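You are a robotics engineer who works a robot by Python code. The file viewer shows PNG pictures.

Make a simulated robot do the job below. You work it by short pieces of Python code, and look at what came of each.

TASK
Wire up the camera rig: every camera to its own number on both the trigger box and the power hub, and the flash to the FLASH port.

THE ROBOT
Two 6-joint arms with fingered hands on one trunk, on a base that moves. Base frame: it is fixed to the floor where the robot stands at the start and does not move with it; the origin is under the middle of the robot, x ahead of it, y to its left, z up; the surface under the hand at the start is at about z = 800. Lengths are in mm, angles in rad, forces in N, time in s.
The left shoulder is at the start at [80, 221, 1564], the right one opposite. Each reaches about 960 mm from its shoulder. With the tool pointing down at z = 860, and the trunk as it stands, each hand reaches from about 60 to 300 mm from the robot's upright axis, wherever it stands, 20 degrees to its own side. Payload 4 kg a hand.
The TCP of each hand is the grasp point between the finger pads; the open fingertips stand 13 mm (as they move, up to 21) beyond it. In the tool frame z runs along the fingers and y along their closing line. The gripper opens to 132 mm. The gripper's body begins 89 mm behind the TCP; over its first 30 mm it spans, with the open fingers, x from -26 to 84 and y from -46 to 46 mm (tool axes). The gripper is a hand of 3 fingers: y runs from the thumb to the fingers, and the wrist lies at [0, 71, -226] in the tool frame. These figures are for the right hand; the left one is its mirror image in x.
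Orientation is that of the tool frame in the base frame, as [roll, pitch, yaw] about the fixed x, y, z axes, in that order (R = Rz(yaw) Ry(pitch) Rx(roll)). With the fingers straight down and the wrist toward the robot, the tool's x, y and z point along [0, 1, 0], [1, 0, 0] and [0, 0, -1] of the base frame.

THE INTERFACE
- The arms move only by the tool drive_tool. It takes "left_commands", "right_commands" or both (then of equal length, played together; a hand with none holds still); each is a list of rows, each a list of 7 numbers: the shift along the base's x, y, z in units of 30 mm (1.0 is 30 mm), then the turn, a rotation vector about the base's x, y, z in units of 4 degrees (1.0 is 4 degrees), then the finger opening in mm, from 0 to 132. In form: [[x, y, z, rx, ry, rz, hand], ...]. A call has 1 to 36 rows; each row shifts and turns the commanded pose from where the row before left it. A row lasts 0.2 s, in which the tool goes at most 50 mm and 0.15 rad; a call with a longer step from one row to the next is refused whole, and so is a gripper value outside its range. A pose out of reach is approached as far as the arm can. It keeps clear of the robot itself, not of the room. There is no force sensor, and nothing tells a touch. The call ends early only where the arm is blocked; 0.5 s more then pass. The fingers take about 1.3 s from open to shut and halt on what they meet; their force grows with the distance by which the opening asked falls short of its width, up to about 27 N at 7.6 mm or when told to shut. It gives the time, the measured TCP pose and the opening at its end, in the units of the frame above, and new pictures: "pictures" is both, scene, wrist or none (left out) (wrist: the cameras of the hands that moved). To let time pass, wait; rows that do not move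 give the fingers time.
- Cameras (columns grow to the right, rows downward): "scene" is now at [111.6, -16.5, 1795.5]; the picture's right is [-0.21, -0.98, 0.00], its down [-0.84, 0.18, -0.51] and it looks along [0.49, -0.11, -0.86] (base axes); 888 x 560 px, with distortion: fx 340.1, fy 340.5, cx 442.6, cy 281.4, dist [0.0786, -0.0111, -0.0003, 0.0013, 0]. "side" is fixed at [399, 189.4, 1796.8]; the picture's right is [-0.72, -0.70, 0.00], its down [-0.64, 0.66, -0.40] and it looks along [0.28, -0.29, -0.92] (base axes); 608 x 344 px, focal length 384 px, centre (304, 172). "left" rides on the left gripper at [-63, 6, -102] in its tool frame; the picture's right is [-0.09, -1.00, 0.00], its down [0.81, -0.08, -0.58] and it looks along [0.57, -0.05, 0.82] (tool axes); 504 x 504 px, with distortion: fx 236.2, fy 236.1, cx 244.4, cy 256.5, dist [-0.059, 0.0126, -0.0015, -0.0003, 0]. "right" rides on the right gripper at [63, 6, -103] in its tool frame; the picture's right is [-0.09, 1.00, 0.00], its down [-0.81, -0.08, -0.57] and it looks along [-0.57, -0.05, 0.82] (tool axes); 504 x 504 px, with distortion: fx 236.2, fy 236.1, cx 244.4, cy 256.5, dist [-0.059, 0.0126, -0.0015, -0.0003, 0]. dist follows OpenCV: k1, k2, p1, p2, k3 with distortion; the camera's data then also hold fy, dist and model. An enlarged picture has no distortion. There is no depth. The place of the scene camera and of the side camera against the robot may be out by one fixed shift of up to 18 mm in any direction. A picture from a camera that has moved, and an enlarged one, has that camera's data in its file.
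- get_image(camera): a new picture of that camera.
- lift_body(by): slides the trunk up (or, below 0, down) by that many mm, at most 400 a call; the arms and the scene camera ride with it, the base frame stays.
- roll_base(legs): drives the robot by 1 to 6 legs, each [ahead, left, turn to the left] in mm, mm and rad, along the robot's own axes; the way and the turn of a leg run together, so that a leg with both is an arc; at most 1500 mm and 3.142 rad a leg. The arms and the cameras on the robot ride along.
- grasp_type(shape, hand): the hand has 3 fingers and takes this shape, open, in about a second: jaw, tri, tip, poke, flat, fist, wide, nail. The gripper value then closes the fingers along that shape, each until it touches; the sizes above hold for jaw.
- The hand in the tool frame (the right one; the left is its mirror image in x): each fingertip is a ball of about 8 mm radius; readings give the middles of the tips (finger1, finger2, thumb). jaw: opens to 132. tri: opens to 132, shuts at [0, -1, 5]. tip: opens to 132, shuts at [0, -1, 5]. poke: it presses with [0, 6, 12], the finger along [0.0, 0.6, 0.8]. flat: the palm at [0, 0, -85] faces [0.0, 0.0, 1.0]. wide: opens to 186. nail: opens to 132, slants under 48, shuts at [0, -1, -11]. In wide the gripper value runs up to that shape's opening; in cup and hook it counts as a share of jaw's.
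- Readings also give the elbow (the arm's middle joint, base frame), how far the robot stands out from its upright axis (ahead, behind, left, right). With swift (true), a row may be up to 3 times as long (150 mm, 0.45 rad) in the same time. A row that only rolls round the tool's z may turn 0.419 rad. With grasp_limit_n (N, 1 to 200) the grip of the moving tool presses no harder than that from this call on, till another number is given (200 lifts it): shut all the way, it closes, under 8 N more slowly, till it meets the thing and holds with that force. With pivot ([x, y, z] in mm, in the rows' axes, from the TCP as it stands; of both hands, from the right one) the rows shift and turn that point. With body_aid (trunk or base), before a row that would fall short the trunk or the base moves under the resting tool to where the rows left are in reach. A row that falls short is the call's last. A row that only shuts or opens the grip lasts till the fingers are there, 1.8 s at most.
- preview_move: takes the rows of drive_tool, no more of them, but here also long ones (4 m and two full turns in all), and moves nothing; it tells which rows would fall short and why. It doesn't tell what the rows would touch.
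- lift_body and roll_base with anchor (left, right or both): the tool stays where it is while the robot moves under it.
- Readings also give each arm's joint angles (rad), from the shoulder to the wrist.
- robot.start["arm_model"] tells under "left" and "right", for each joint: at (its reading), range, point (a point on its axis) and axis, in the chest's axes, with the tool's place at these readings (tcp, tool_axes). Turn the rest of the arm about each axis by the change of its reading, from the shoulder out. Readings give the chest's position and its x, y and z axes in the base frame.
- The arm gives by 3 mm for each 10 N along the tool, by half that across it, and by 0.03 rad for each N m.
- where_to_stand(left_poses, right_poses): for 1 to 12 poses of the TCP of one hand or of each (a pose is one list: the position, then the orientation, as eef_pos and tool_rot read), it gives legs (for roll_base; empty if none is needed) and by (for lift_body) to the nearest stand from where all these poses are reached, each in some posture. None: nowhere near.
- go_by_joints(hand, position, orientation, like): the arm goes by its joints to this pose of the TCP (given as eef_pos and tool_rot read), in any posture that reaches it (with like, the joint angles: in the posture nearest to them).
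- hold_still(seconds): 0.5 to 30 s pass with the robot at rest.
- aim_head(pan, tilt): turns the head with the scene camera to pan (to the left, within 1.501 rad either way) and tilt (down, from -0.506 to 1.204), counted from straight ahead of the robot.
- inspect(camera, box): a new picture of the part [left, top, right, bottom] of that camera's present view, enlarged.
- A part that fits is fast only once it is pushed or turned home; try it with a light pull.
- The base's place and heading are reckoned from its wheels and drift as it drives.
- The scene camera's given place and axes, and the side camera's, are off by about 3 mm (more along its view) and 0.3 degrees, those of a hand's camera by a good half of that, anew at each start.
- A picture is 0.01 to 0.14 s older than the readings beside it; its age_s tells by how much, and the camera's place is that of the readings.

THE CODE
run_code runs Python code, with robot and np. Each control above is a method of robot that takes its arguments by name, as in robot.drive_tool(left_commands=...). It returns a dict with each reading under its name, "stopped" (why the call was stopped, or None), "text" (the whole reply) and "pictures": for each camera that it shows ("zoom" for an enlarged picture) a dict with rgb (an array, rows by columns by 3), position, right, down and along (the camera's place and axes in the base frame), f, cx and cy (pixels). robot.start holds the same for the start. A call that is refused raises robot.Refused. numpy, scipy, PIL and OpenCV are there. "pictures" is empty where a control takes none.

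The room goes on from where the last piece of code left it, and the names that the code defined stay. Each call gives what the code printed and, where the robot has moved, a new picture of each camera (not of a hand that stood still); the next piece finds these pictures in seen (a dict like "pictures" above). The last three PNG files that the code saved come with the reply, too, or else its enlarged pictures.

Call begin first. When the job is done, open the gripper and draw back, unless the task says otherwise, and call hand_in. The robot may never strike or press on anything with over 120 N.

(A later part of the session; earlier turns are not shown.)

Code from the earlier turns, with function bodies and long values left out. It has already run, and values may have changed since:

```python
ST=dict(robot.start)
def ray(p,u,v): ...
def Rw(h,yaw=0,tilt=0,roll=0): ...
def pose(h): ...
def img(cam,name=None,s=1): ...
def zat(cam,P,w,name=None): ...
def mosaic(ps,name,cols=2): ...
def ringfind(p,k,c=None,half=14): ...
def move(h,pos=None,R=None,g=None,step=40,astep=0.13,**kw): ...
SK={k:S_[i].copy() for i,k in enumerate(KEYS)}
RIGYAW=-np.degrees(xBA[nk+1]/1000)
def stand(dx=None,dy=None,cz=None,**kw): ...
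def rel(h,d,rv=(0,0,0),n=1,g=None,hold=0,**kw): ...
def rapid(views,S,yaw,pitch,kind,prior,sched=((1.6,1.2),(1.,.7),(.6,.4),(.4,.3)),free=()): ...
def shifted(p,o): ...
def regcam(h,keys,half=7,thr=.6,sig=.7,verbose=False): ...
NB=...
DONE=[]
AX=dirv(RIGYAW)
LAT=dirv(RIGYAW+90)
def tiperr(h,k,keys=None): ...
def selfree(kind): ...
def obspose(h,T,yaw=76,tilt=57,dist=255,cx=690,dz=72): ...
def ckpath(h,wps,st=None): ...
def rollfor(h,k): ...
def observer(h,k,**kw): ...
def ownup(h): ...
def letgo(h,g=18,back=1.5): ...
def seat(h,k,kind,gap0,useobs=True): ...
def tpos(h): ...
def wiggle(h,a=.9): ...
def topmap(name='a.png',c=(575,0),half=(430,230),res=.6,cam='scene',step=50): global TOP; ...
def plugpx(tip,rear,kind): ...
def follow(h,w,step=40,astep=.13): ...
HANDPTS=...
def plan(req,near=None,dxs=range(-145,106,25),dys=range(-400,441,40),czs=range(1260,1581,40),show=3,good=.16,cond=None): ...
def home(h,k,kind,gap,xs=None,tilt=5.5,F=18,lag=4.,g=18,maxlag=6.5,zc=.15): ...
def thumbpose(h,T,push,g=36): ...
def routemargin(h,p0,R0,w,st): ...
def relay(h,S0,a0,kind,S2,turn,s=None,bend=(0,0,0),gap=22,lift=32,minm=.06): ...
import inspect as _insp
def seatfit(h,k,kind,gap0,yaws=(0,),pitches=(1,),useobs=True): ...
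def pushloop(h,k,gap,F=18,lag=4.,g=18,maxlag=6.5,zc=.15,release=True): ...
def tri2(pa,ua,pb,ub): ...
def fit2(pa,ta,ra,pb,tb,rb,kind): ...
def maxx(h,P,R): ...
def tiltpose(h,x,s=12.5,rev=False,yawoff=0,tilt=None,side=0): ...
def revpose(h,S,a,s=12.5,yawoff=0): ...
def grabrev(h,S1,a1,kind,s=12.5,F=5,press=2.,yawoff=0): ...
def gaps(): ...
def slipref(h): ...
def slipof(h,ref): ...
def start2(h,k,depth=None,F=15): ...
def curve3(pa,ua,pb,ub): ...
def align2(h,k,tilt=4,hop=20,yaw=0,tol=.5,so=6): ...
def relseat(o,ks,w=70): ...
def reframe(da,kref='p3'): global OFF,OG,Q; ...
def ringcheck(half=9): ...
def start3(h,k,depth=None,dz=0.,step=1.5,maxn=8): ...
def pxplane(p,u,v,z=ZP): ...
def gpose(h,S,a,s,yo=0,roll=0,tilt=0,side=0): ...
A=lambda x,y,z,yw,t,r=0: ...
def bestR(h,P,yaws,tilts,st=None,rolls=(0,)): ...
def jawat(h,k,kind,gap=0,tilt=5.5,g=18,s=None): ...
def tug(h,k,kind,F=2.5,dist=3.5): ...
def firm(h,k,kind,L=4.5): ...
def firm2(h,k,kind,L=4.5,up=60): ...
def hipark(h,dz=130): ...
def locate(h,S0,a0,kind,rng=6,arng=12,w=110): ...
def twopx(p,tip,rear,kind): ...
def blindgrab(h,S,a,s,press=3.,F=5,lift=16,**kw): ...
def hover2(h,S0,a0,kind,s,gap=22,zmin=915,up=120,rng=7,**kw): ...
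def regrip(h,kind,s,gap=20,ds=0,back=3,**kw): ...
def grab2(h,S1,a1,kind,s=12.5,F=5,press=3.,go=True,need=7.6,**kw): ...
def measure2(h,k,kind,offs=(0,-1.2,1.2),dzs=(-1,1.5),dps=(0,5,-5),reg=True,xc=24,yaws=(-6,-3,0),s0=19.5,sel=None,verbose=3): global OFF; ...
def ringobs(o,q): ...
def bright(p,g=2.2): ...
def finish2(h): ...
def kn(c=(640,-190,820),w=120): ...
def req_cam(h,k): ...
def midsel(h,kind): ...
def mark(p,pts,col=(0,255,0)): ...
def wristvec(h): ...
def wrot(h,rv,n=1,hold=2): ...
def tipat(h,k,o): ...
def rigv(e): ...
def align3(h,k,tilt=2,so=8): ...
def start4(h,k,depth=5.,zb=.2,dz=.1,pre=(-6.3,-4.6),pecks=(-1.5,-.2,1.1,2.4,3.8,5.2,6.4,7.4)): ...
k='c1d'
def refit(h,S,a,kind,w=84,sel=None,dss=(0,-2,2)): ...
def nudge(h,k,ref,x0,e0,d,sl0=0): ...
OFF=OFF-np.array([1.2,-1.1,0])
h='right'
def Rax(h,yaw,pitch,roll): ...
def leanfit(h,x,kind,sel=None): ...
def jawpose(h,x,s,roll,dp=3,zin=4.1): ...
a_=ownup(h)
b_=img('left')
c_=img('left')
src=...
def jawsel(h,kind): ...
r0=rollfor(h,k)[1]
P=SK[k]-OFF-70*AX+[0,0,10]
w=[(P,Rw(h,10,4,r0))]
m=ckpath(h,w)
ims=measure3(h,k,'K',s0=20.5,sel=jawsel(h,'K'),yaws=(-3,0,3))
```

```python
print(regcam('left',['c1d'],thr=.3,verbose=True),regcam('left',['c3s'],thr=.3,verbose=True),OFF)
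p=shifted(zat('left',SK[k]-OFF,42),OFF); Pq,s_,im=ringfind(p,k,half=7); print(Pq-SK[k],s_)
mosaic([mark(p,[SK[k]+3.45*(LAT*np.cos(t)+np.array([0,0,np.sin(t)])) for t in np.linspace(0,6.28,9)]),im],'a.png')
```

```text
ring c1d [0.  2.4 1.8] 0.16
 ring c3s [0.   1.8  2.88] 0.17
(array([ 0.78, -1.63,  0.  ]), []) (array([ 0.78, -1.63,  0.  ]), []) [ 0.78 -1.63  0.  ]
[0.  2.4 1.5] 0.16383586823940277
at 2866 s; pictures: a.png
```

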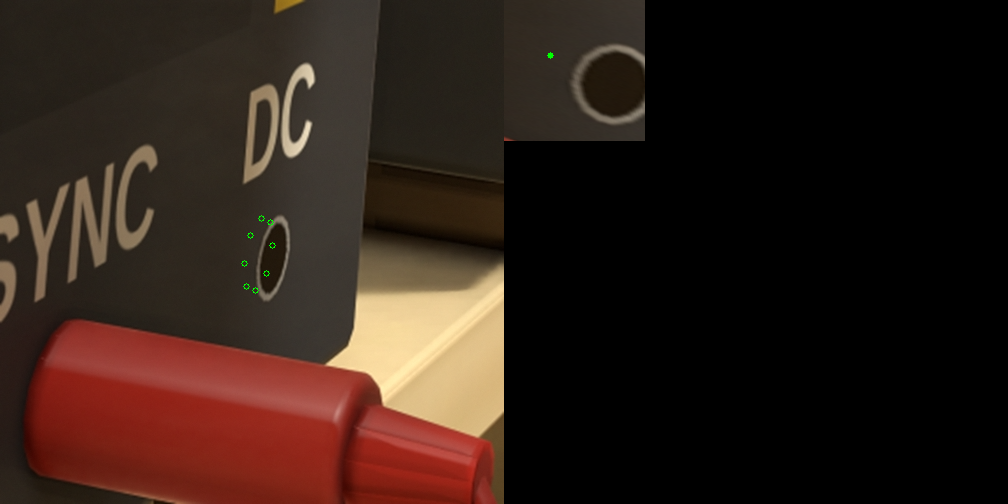

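```python
for nm in ('measure2','measure3'):
    s_=(src if nm=='measure3' else _insp.getsource(measure2)).replace('thr=.5)','thr=.5,half=13)'); exec(s_)
    if nm=='measure3': src3=s_
    else: src2=s_
ims=measure3(h,k,'K',s0=20.5,sel=jawsel(h,'K'),yaws=(-3,0,3)); mosaic(ims,'a.png',2); print(tiperr(h,k)[:2])
def poise(h,k,tol=.5,xs=(-3.4,-2.2),n=14,zb=0.):
    """find a resting place just before the hole whose measured sideways error is small"""
    c=np.zeros(3); B=[]; O=[]
    def sample(reg):
        if reg:
            o,ks=regcam(h,[k]+[q for q in NB[k] if q not in DONE])
            if k in ks or not O: O.append(o)
        e=tipat(h,k,np.mean(O,0)); B.append(e-c); return e
    def go(t):
        nonlocal c
        d=np.array(t,float)-c-np.mean(B,0); rel(h,rigv(d),n=2 if np.linalg.norm(d)>2.5 else 1,hold=2); c=c+d
    e=sample(True); log=[e]
    if np.hypot(e[1],e[2])>2: go([-8,0,zb]); B.clear(); log.append(sample(True))
    for x in (-7,-5.6): go([x,0,zb]); log.append(sample(True))
    for i in range(n):
        go([xs[i%2],0,zb]); e=sample(False); log.append(e)
        if np.hypot(e[1],e[2]-zb)<tol+.02*i and e[0]>-3.6: break
    print('poise',' '.join('[%.1f %.1f %.1f]'%tuple(a) for a in log),'reg',np.round(O,1).tolist())
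    return dict(o=np.mean(O,0),e=e,nom=c+np.mean(B,0))
def jump(h,k,ps,to,zb=0.,n=1):
    ref=slipref(h); e=ps['e']; d=np.array([to,-.4*e[1],zb-.4*(e[2]-zb)])-ps['nom']; rel(h,rigv(d),n=n,hold=3); ps['nom']=ps['nom']+d
    e=tipat(h,k,ps['o']); sl,q,p=slipof(h,ref); print('jump to',e,'slip %.1f (q %.2f) depth %.1f'%(sl,q,e[0]-sl),'gap',ST[h+'_finger_gap']); return e[0]-sl,sl,[ref[0],p]
```

```text
reg [ 1.01 -1.97  0.27] ['c1d', 'c3s'] [ 2.22 -1.47  0.14] ['c1d']
in hand [-20.25  -1.75   7.  ] tip [-29.68  -2.36   7.99] [ 6.73 -2.15] q 0.97 [0.97 0.85] 0
in hand [-20.24  -1.75   6.99] tip [-29.67  -2.35   7.97] [ 6.73 -2.08] q 0.92 [0.97 0.85] 0
in hand [-20.22  -1.75   6.99] tip [-29.65  -2.35   7.91] [ 6.71 -1.75] q 0.89 [0.97 0.85] 0
(array([-37.93,   3.15,   3.16]), array([ 6.73, -2.15]))
at 2866 s; pictures: a.png
```

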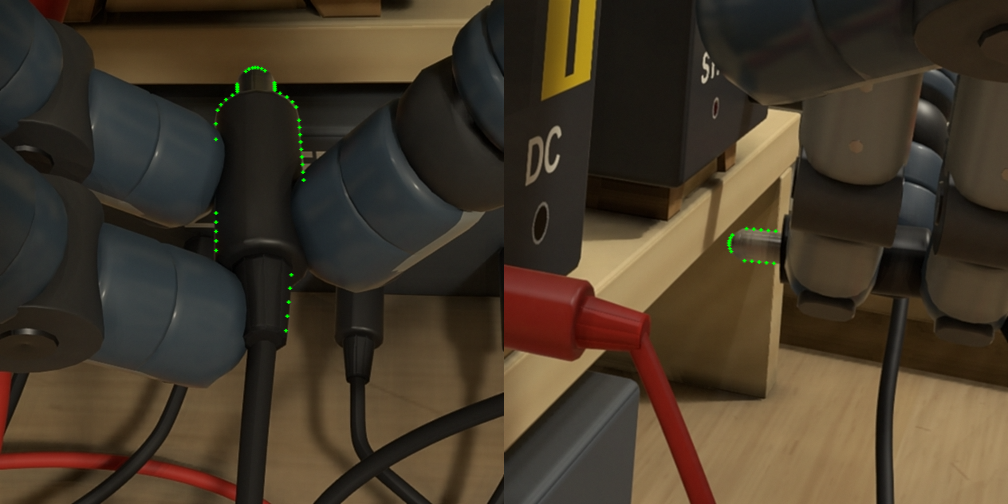

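```python
kind='K'; align3(h,k,tilt=6); ps=poise(h,k); a_=ownup(h); e=ps['e']
if np.hypot(e[1],e[2])<.8:
    dp,sl,ims=jump(h,k,ps,6.5); mosaic([bright(i) for i in ims],'a.png',2)
else: mosaic([bright(a_)],'a.png',1)
```

```text
align [-37.93   3.15   3.16] [ 6.73 -2.15] hand [2.8 6.  6.1]
poise [-9.6 -0.6 -0.3] [-7.0 -0.1 0.0] [-5.3 0.3 -0.2] [-2.7 0.2 -0.2] reg [[1.2, -1.7, 0.2], [1.0, -1.9, 0.0], [0.8, -1.9, -0.2]]
jump to [ 4.33 -0.32 -1.35] slip 0.7 (q 0.99) depth 3.7 gap 7.4
at 2871 s; pictures: scene, right, side, a.png
```

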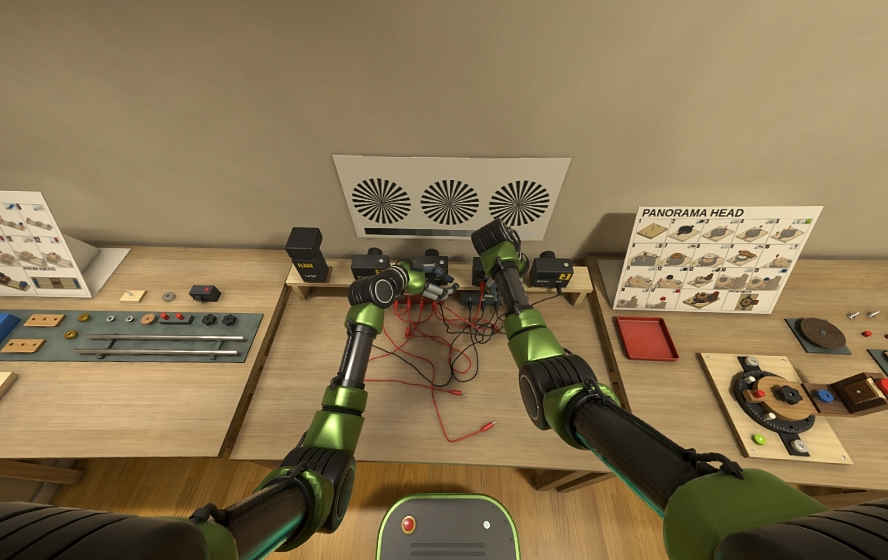

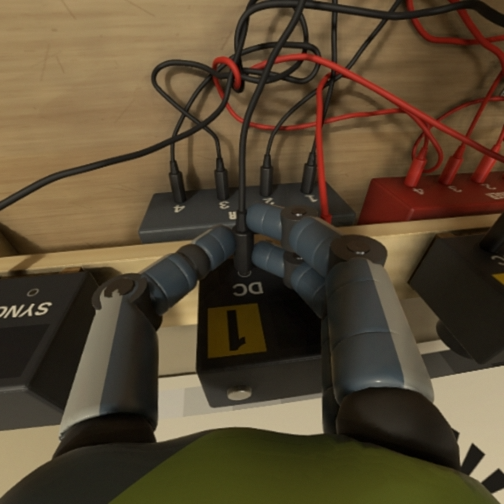

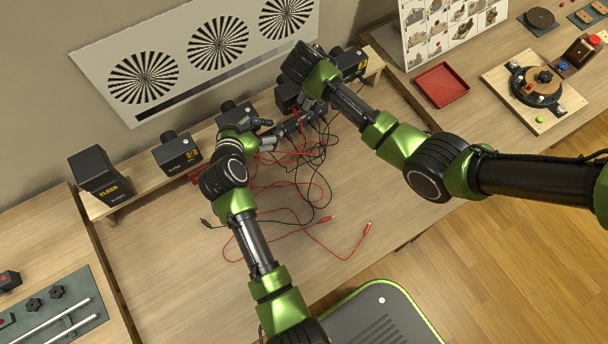

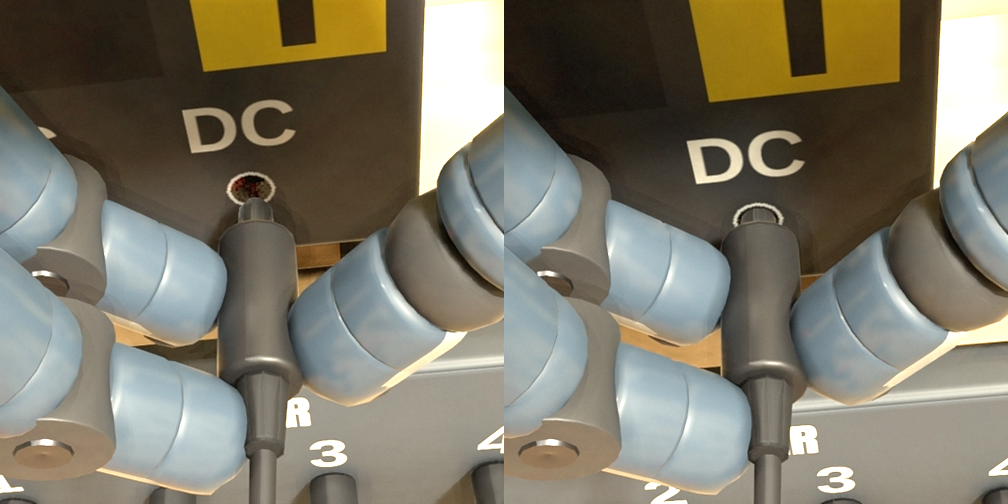

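```python
ref=slipref(h); sl0=sl
for i in range(3):
    rel(h,rigv(np.array([1.6,0,.5 if i==0 else 0])),hold=1); wiggle(h,.8); e=tipat(h,k,ps['o']); s2,q,p=slipof(h,ref); print(e,'slip',round(sl0+s2,1),'depth',round(e[0]-sl0-s2,1),ST[h+'_finger_gap'])
    if e[0]>7.6 or s2>1.8: break
lag=6.5+1.6*(i+1)-e[0]; letgo(h,back=max(0,lag-.7)); gap,xs,ims=seatfit(h,k,kind,9.5-(e[0]-sl0-s2)); mosaic([bright(p)]+ims,'a.png',3)
```

```text
[ 5.33 -0.48  1.5 ] slip 0.5 depth 4.8 7.5
[ 5.9  -0.54  0.22] slip 0.7 depth 5.2 7.5
[ 8.73 -0.36  0.72] slip 0.7 depth 8.1 7.5
seat c1d gap 2.7 lat 0.7 z 0.1 angles [ 0.34 -2.51] tip [ 6.77  0.76 -0.32] q 0.88 sc 1.68 ['c3s'] []
at 2885 s; pictures: scene, right, side, a.png
```

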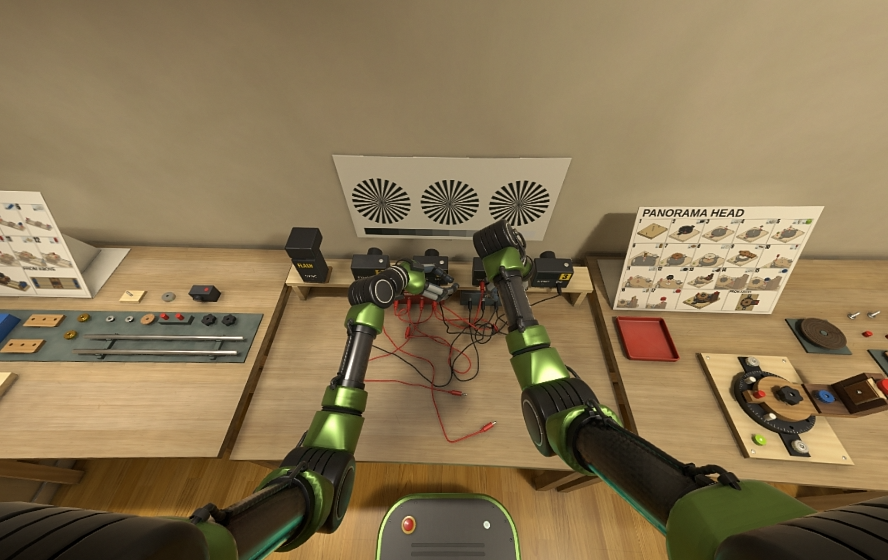

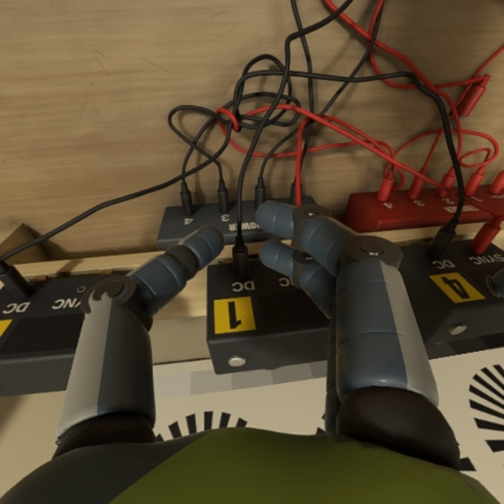

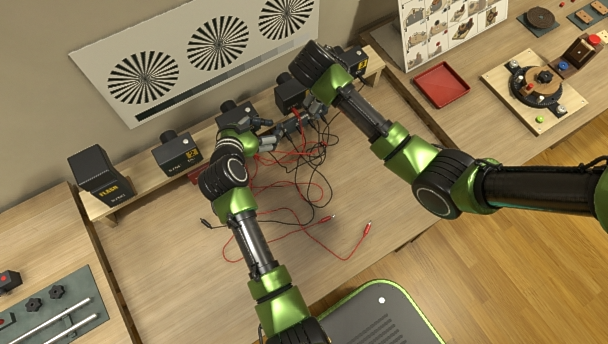

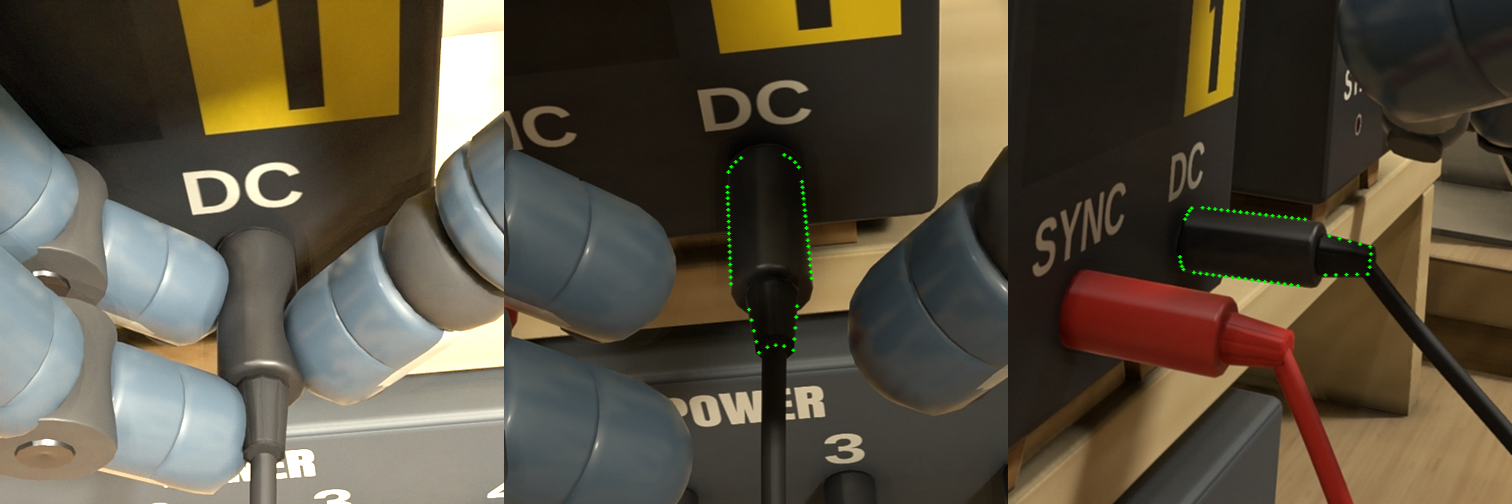

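```python
ims=home(h,k,kind,1.6,None); im3=firm(h,k,kind); gap,xs,im2=seat(h,k,kind,.5); mosaic([bright(i) for i in ims+im3]+[bright(zat('left',SK[k]-OFF-8*AX,50))],'a.png',3)
```

```text
regrip error [-0.13  0.81 -0.15] 0 droop [0. 0. 0.]
push 4.6:[1.6, -0.5, -0.4] 6.2:[1.8, -0.5, -0.7] gap was 1.6 7.0
c1d push moved [ 0.96 -0.14 -0.14] pull moved [-0.26  0.11  0.54] gap 5.3
seat c1d gap 1.7 lat 0.7 z 0.6 angles [-0.68 -3.15] q 0.85 [] []
at 2923 s; pictures: scene, right, side, a.png
```

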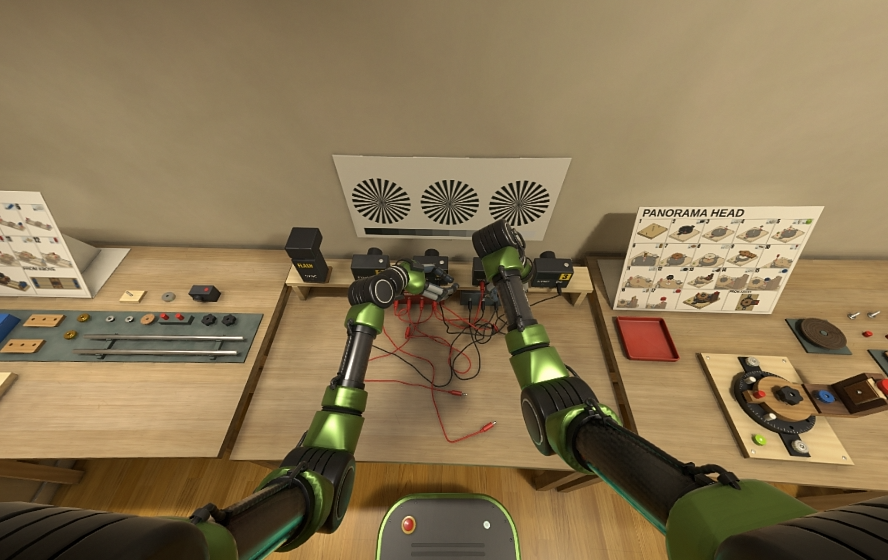

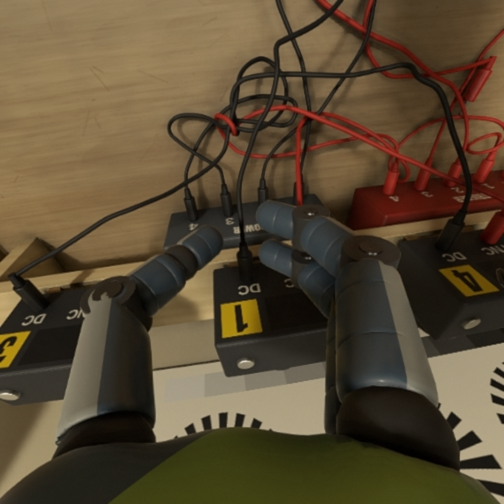

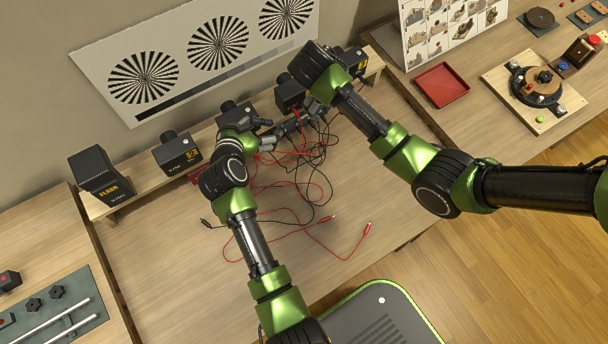

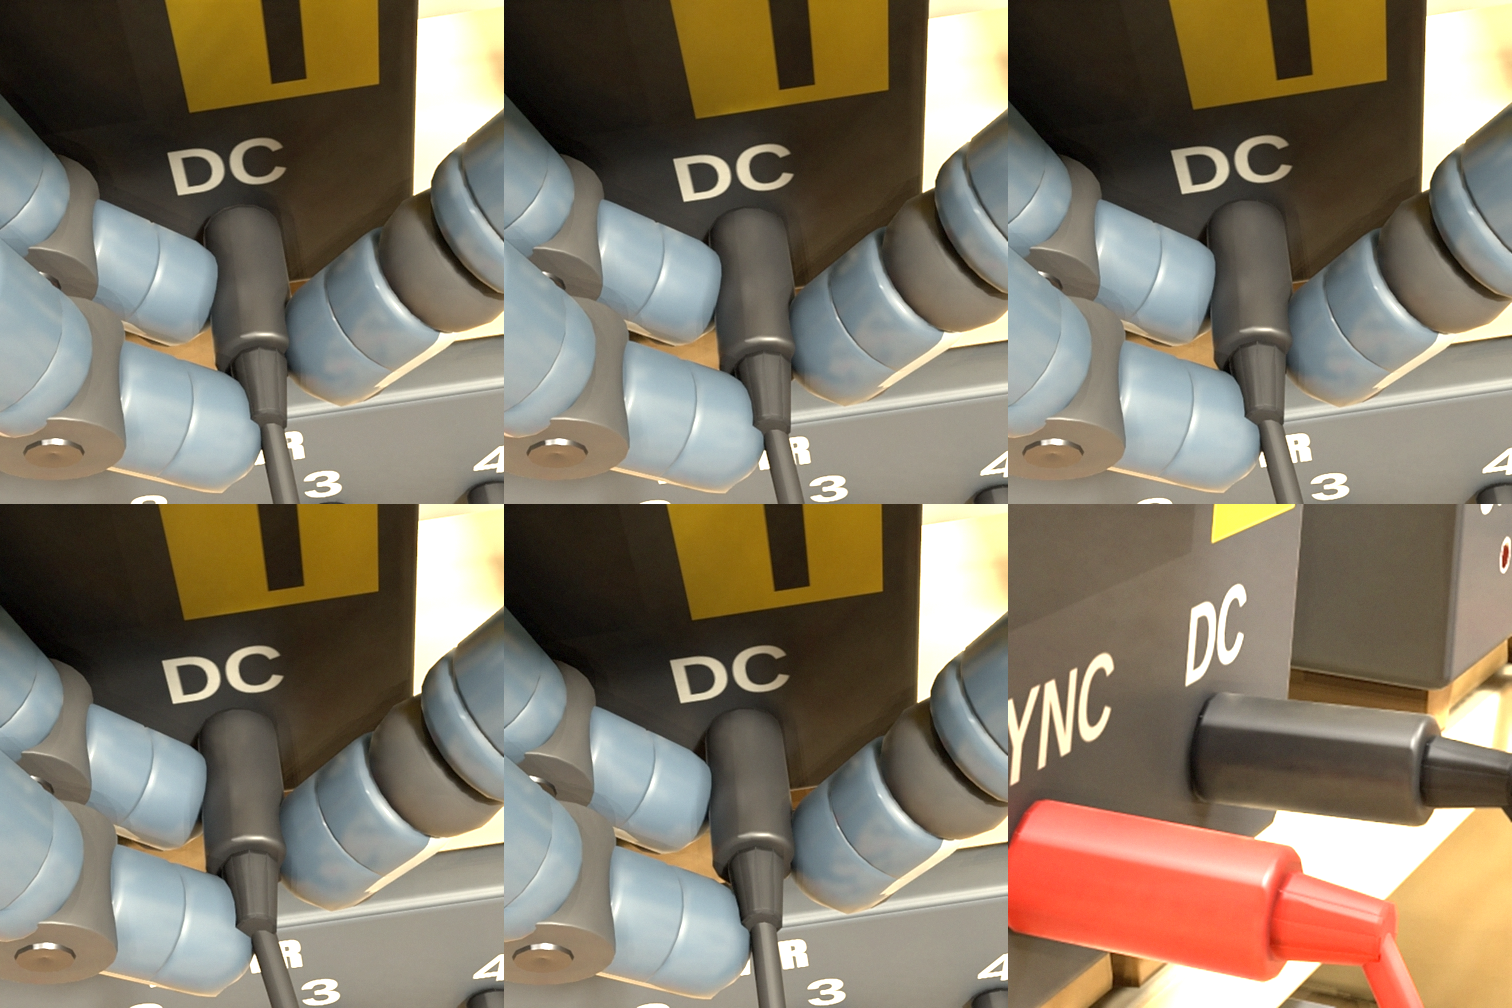

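```python
def obsfit(o,q,w=60):
    kd='K' if q[0]=='p' or q[-1]=='d' else 'R'
    p=shifted(zat(o,SK[q]-OFF-16*AX,w),OFF); x,qq,im=rapid([(p,selfree(kd))],SK[q]-AX,RIGYAW,0,kd,[4,.05,2,.1,4],sched=((2.4,1.8),(1.6,1.2),(1.,.7),(.5,.35))); print(q,'obs',x[:3]-SK[q],x[3:],round(qq,2)); return im[0]
i0=obsfit('left',k); obsfit('left','c1s',84)
jawat(h,k,kind); rel(h,[0,0,0],g=0,grasp_limit_n=18,hold=2); x0=tpos(h)
rel(h,4.5*AX+[0,0,-.8],n=4,hold=2); wiggle(h); print(tpos(h)-x0); rel(h,-3.8*AX,n=2,hold=1); letgo(h,back=0)
i1=obsfit('left',k); mosaic([bright(i0),bright(i1)],'a.png')
```

```text
c1d obs [-1.54  0.01  0.45] [-0.83 -2.97] 0.91
c1s obs [-0.67  0.03  0.02] [-0.82 -0.32] 0.96
[ 0.37 -1.26 -0.43]
c1d obs [-1.45  0.03  0.57] [-0.78 -3.16] 0.91
at 2939 s; pictures: scene, side, a.png
```

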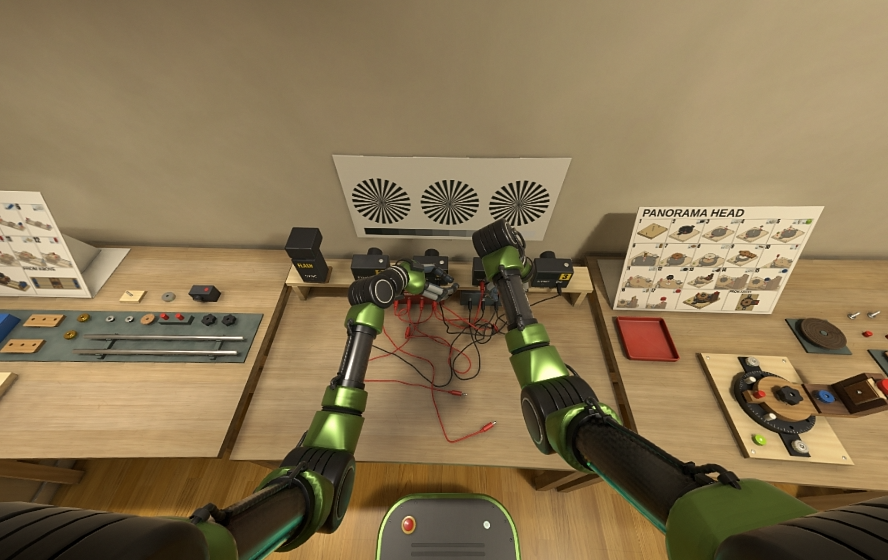

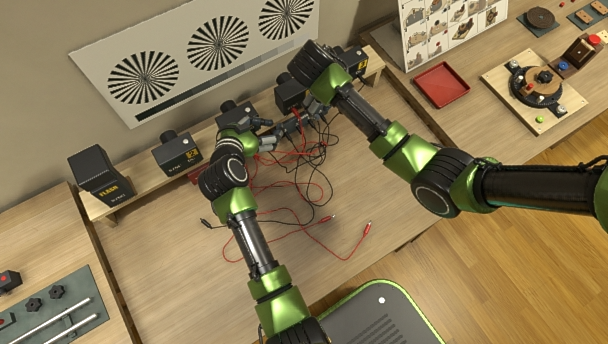

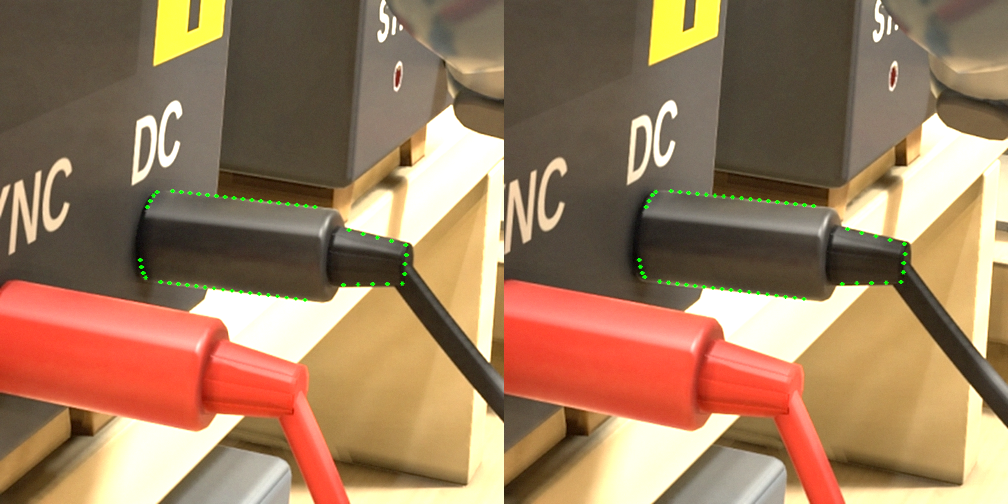

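```python
jawat(h,k,kind); rel(h,[0,0,0],g=0,grasp_limit_n=16,hold=2); x0=tpos(h); a_=zat('left',SK[k]-OFF-16*AX,60)
rel(h,2.5*AX+[0,0,-2.6],n=3,hold=3); print(tpos(h)-x0); b_=zat('left',SK[k]-OFF-16*AX,60)
rel(h,2.*AX,n=2,hold=2); wiggle(h); print(tpos(h)-x0); c_=zat('left',SK[k]-OFF-16*AX,60)
rel(h,-3.8*AX+[0,0,1.],n=2,hold=1); letgo(h,back=0); i1=obsfit('left',k); mosaic([bright(i) for i in (a_,b_,c_,i1)],'a.png')
```

```text
[ 0.38 -1.8  -2.  ]
[ 1.69 -0.38 -2.25]
c1d obs [0.29 0.03 0.23] [-0.79 -0.68] 0.93
at 2955 s; pictures: scene, side, a.png
```

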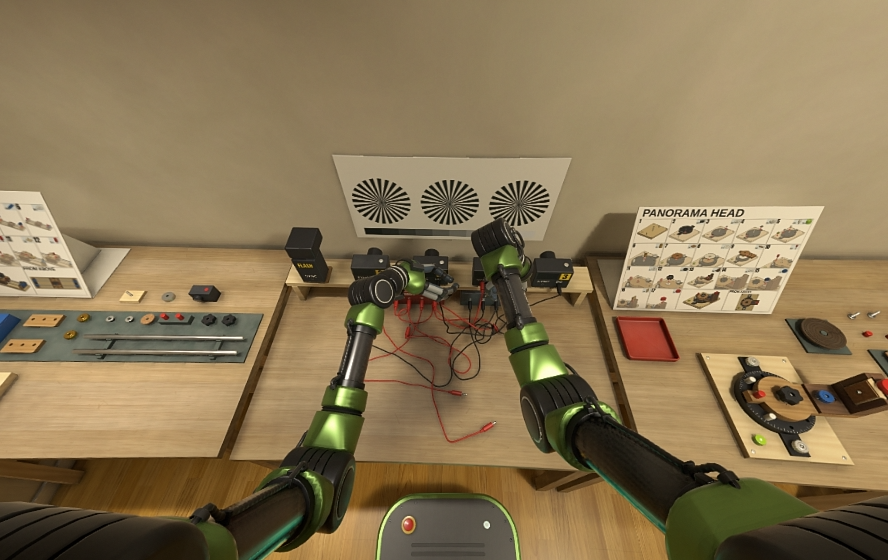

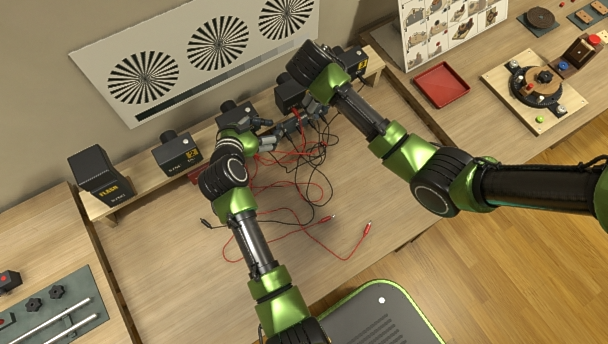

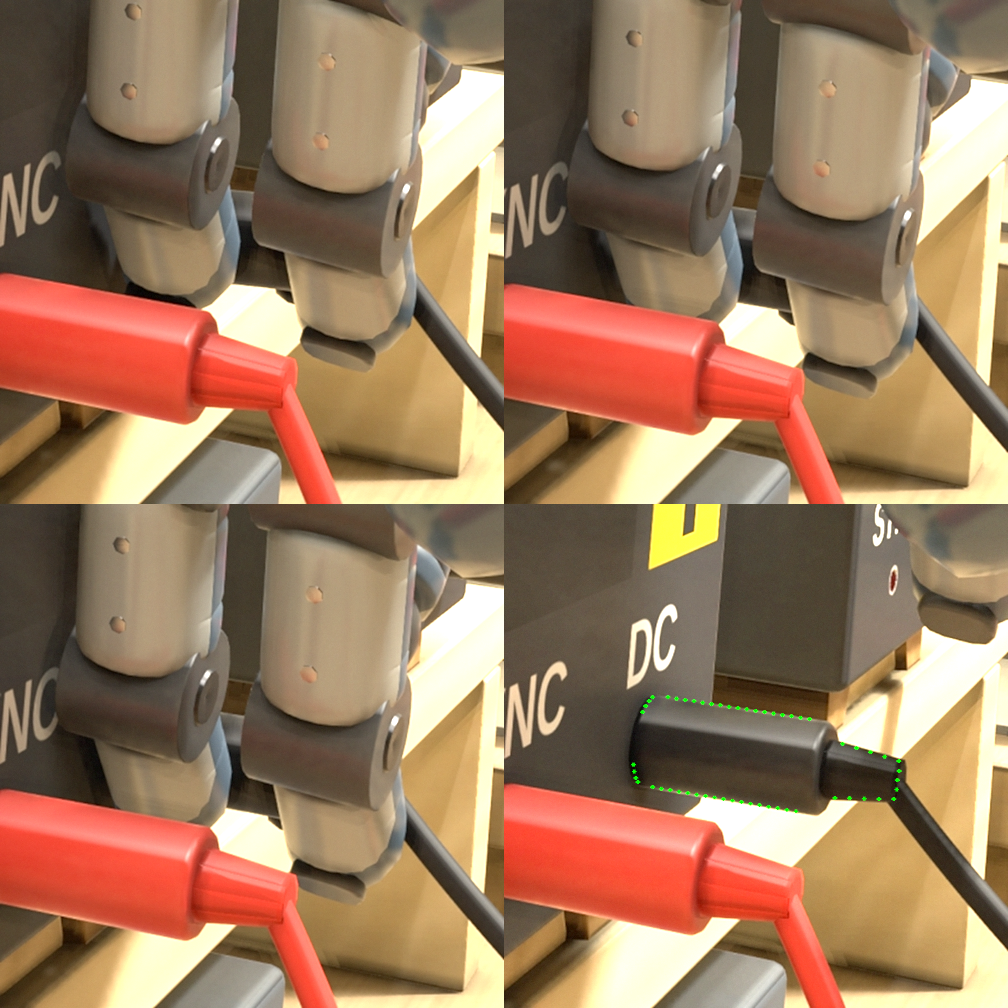

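```python
DONE.append('c1d'); finish2(h); topmap('a.png')
mosaic([zat('scene',SK['Fs']+[0,0,40],90),zat('left',SK['Fs']+[0,0,50],200)],'b.png')
```

```text
at 2963 s; pictures: scene, right, left, side, a.png, b.png
```

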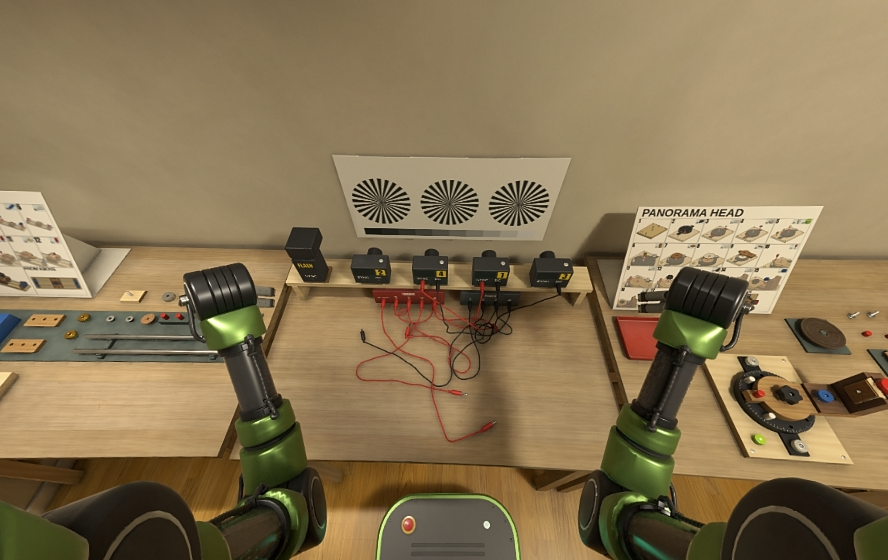

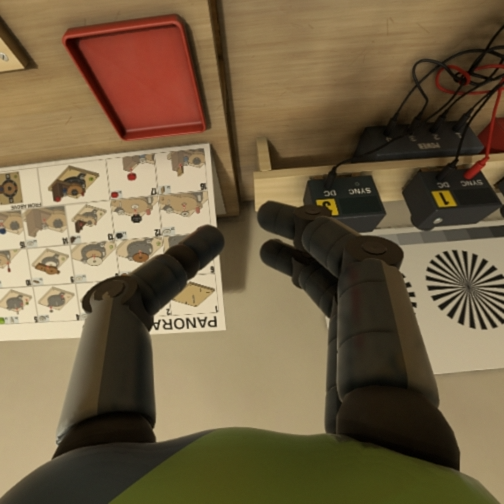

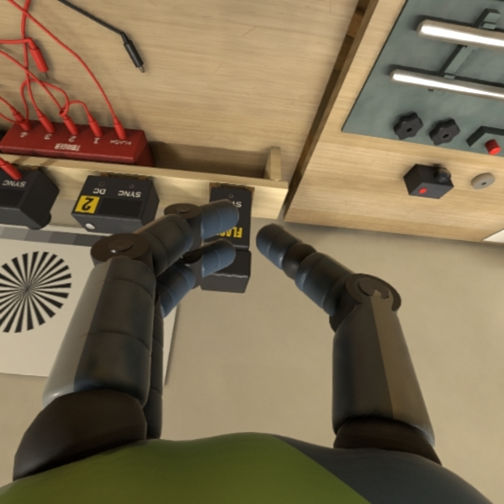

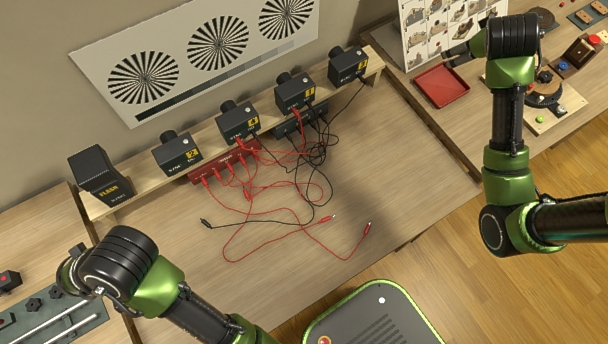

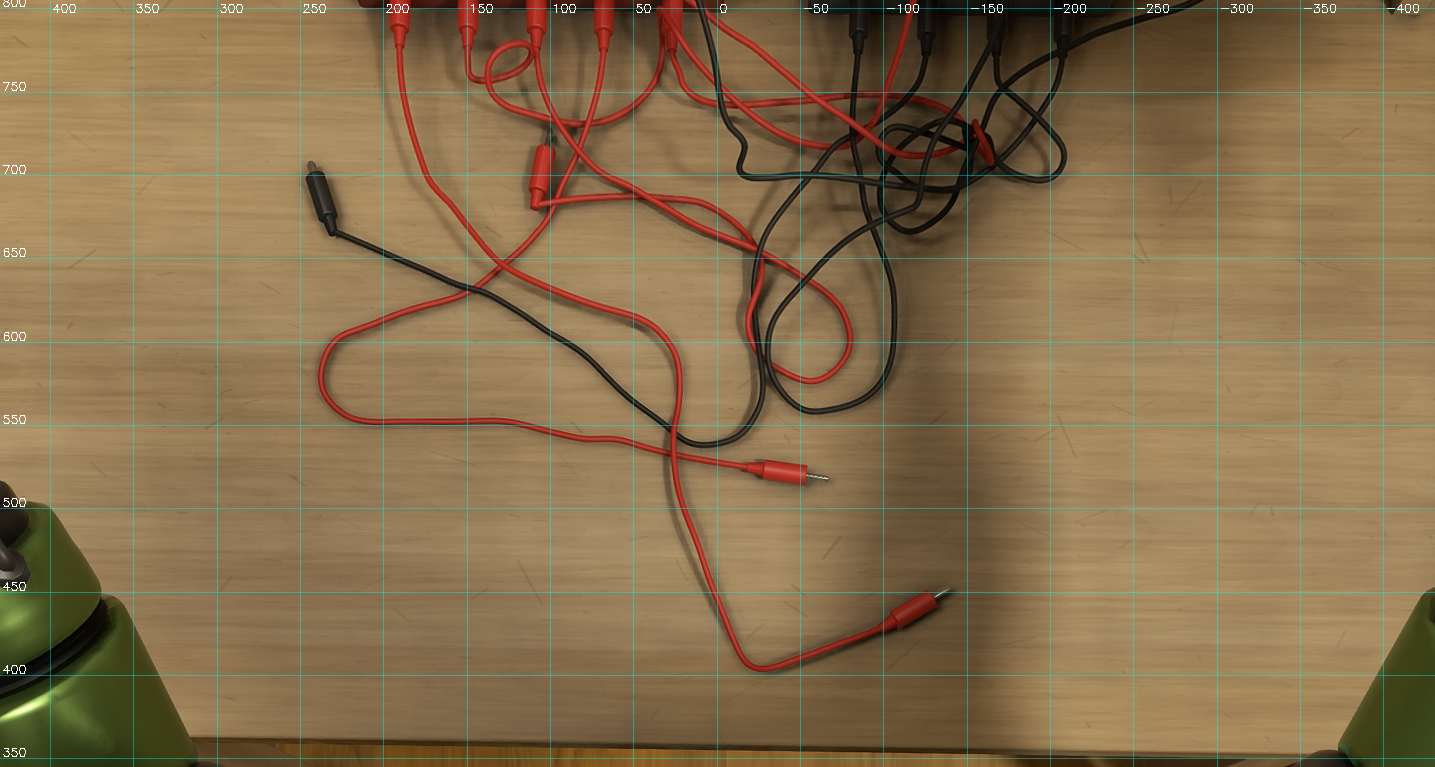

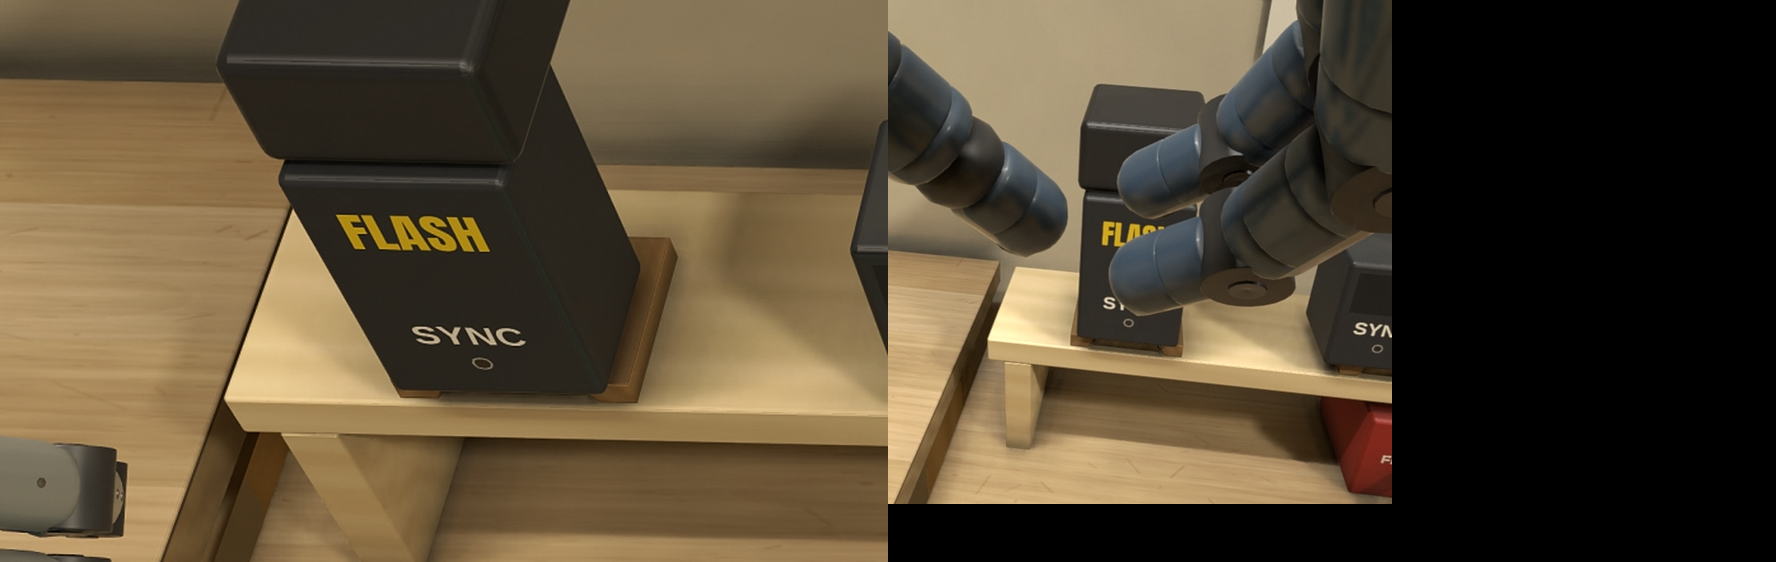

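```python
pa=shifted(zat('scene',SK['Fs']+[0,0,40],90),OFF); pb=shifted(zat('left',SK['Fs']+[0,0,50],200),OFF)
print('head top',tri2(pa,(224,62),pb,(195,125)),'head bottom',tri2(pa,(266,156),pb,(194,187)),'body top',tri2(pa,(283,177),pb,(195,197)),'ring',tri2(pa,(482,364),pb,(240,323)),SK['Fs'])
def onx(p,u,v,x):
    o,d=ray(p,u,v); return o+d*(x-o[0])/d[0]
for nm,uv in [('head tl',(224,62)),('head tr',(473,68)),('head bl',(266,156)),('head br',(514,161)),('body tl',(283,177)),('body tr',(503,181))]: print(nm,onx(pa,*uv,SK['Fs'][0]))
print(len(HANDPTS),np.round(HANDPTS).tolist())
```

```text
head top (array([ 816.92,  411.75, 1046.61]), np.float64(0.7988334296409221)) head bottom (array([ 812.45,  411.02, 1011.86]), np.float64(1.132990575872731)) body top (array([ 811.25,  409.32, 1005.34]), np.float64(1.0766681800546882)) ring (array([806.57, 377.84, 923.91]), np.float64(0.3703300412822019)) [804.12 377.83 926.94]
head tl [ 804.12  402.34 1061.06]
head tr [ 804.12  337.42 1059.69]
head bl [ 804.12  405.32 1022.57]
head br [ 804.12  338.24 1021.56]
body tl [ 804.12  403.92 1013.64]
body tr [ 804.12  343.88 1012.92]
9 [[0.0, 0.0, 15.0], [22.0, 60.0, -40.0], [-22.0, 60.0, -40.0], [0.0, -68.0, -45.0], [-84.0, 0.0, -110.0], [84.0, 0.0, -110.0], [0.0, 71.0, -226.0], [0.0, 45.0, 0.0], [0.0, -40.0, 0.0]]
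at 2963 s; pictures: 4695_zoom.png, 4696_zoom.png
```

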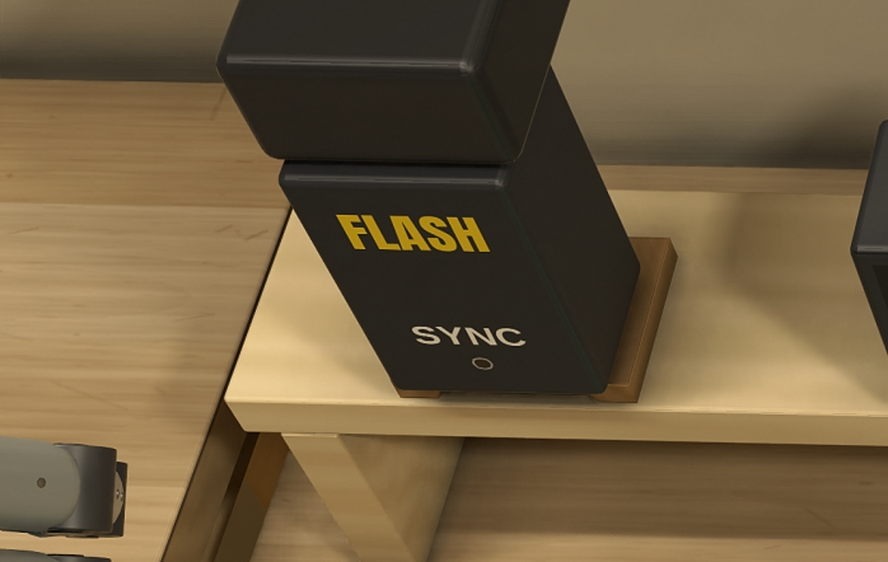

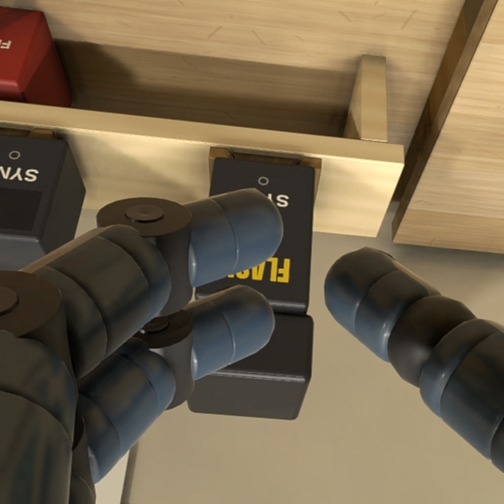

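```python
h='right'; kind='K'; k='c2d'
S0,a0=plugpx((310,162),(334,234),kind); print(S0,a0)
P,R=gpose(h,S0,a0,18.8,tilt=2)
st,m=plan(req_cam(h,k)+[(h,P,R),(h,P+[0,0,60],R)],czs=range(1400,1581,20),dys=range(-100,661,40),good=.2)
plan(req_cam(h,'c2s')+[(h,*gpose(h,[717,100],-10,14,tilt=2))],czs=range(1400,1581,20),dys=range(-100,661,40),good=.2)
plan(req_cam('left',k)+[('left',*gpose('left',S0,a0,18.8,tilt=2))],czs=range(1400,1581,20),dys=range(-300,661,40),good=.2)
```

```text
[697.62 242.82] 18.434948822922046
plan [(0.2, [105, 340, 1480]), (0.23, [105, 380, 1480]), (0.21, [105, 380, 1500])]
plan [(0.23, [105, 460, 1460]), (0.2, [80, 460, 1440]), (0.19, [80, 420, 1440])]
plan [(0.25, [103.0, -25.0, 1472.0]), (0.23, [105, -20, 1480]), (0.22, [105, -20, 1460])]
at 2963 s; pictures: none, as the robot has not moved
```

```python
stand(100,400,1480); out=ringcheck(half=20)
for cx in (700,685):
    Po,Ro=obspose('left',SK[k],dz=80,cx=cx); print(cx,np.round(Po+np.array([[0,0,15],[0,-68,-45],[0,-46,-100],[-28,-46,-100],[28,-46,-100],[0,-50,-140]])@Ro.T).tolist())
mosaic([img('left')],'a.png',1)
```

```text
base [ 96.06 405.43   0.02] chest [  98.59  405.65 1472.8 ]
{'Fs': [-6.9, -0.3], 'c2s': [-7.4, -0.5], 'c2d': [-7.5, -0.5]} slope [ 0.   -0.71]
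700 [[740.0, 313.0, 996.0], [794.0, 379.0, 1028.0], [761.0, 418.0, 1058.0], [757.0, 433.0, 1035.0], [765.0, 403.0, 1082.0], [757.0, 452.0, 1080.0]]
685 [[725.0, 313.0, 996.0], [779.0, 379.0, 1028.0], [746.0, 418.0, 1058.0], [742.0, 433.0, 1035.0], [750.0, 403.0, 1082.0], [742.0, 452.0, 1080.0]]
at 2966 s; pictures: scene, right, left, side, a.png
```

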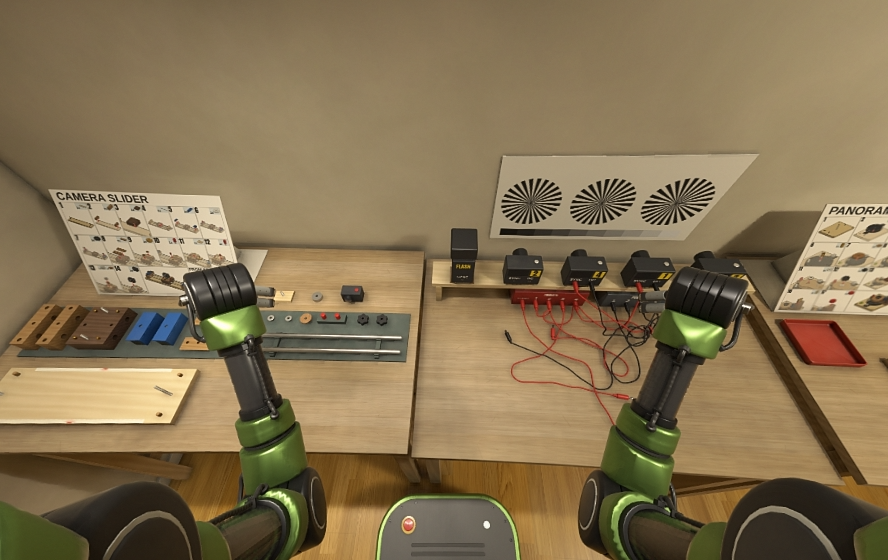

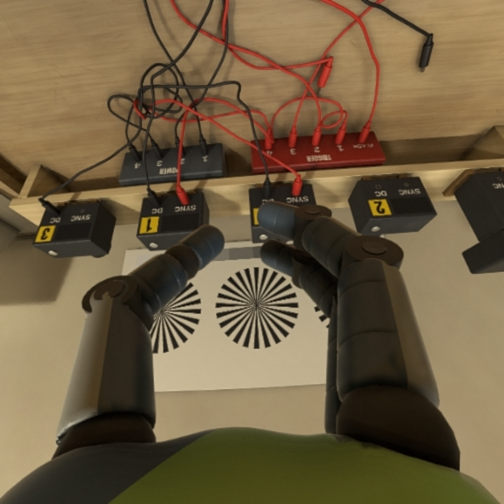

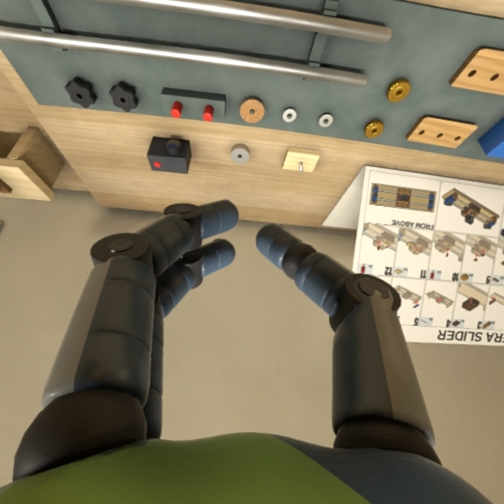

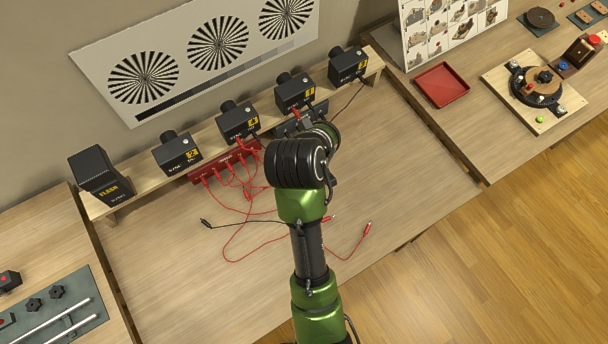

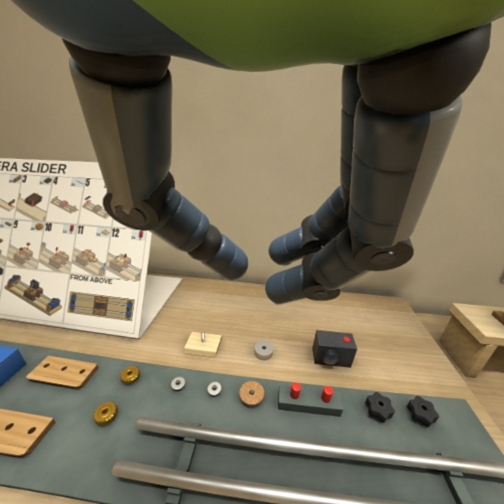

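```python
S0=S0+OFF[:2]; OFF=OFF+np.array([.4,7.4,0]); S0=S0-OFF[:2]
S1,a1,im=hover2(h,S0,a0,kind,18.8,gap=20,up=110,tilt=2)
```

```text
path 0.31 [-0.24  0.33  0.    1.03 -0.74 -1.34 -1.47]
found [695.92 243.28 806.1 ] 17.8 0.96 edges [0.32]
at 2973 s; pictures: scene, right, side, a.png
```

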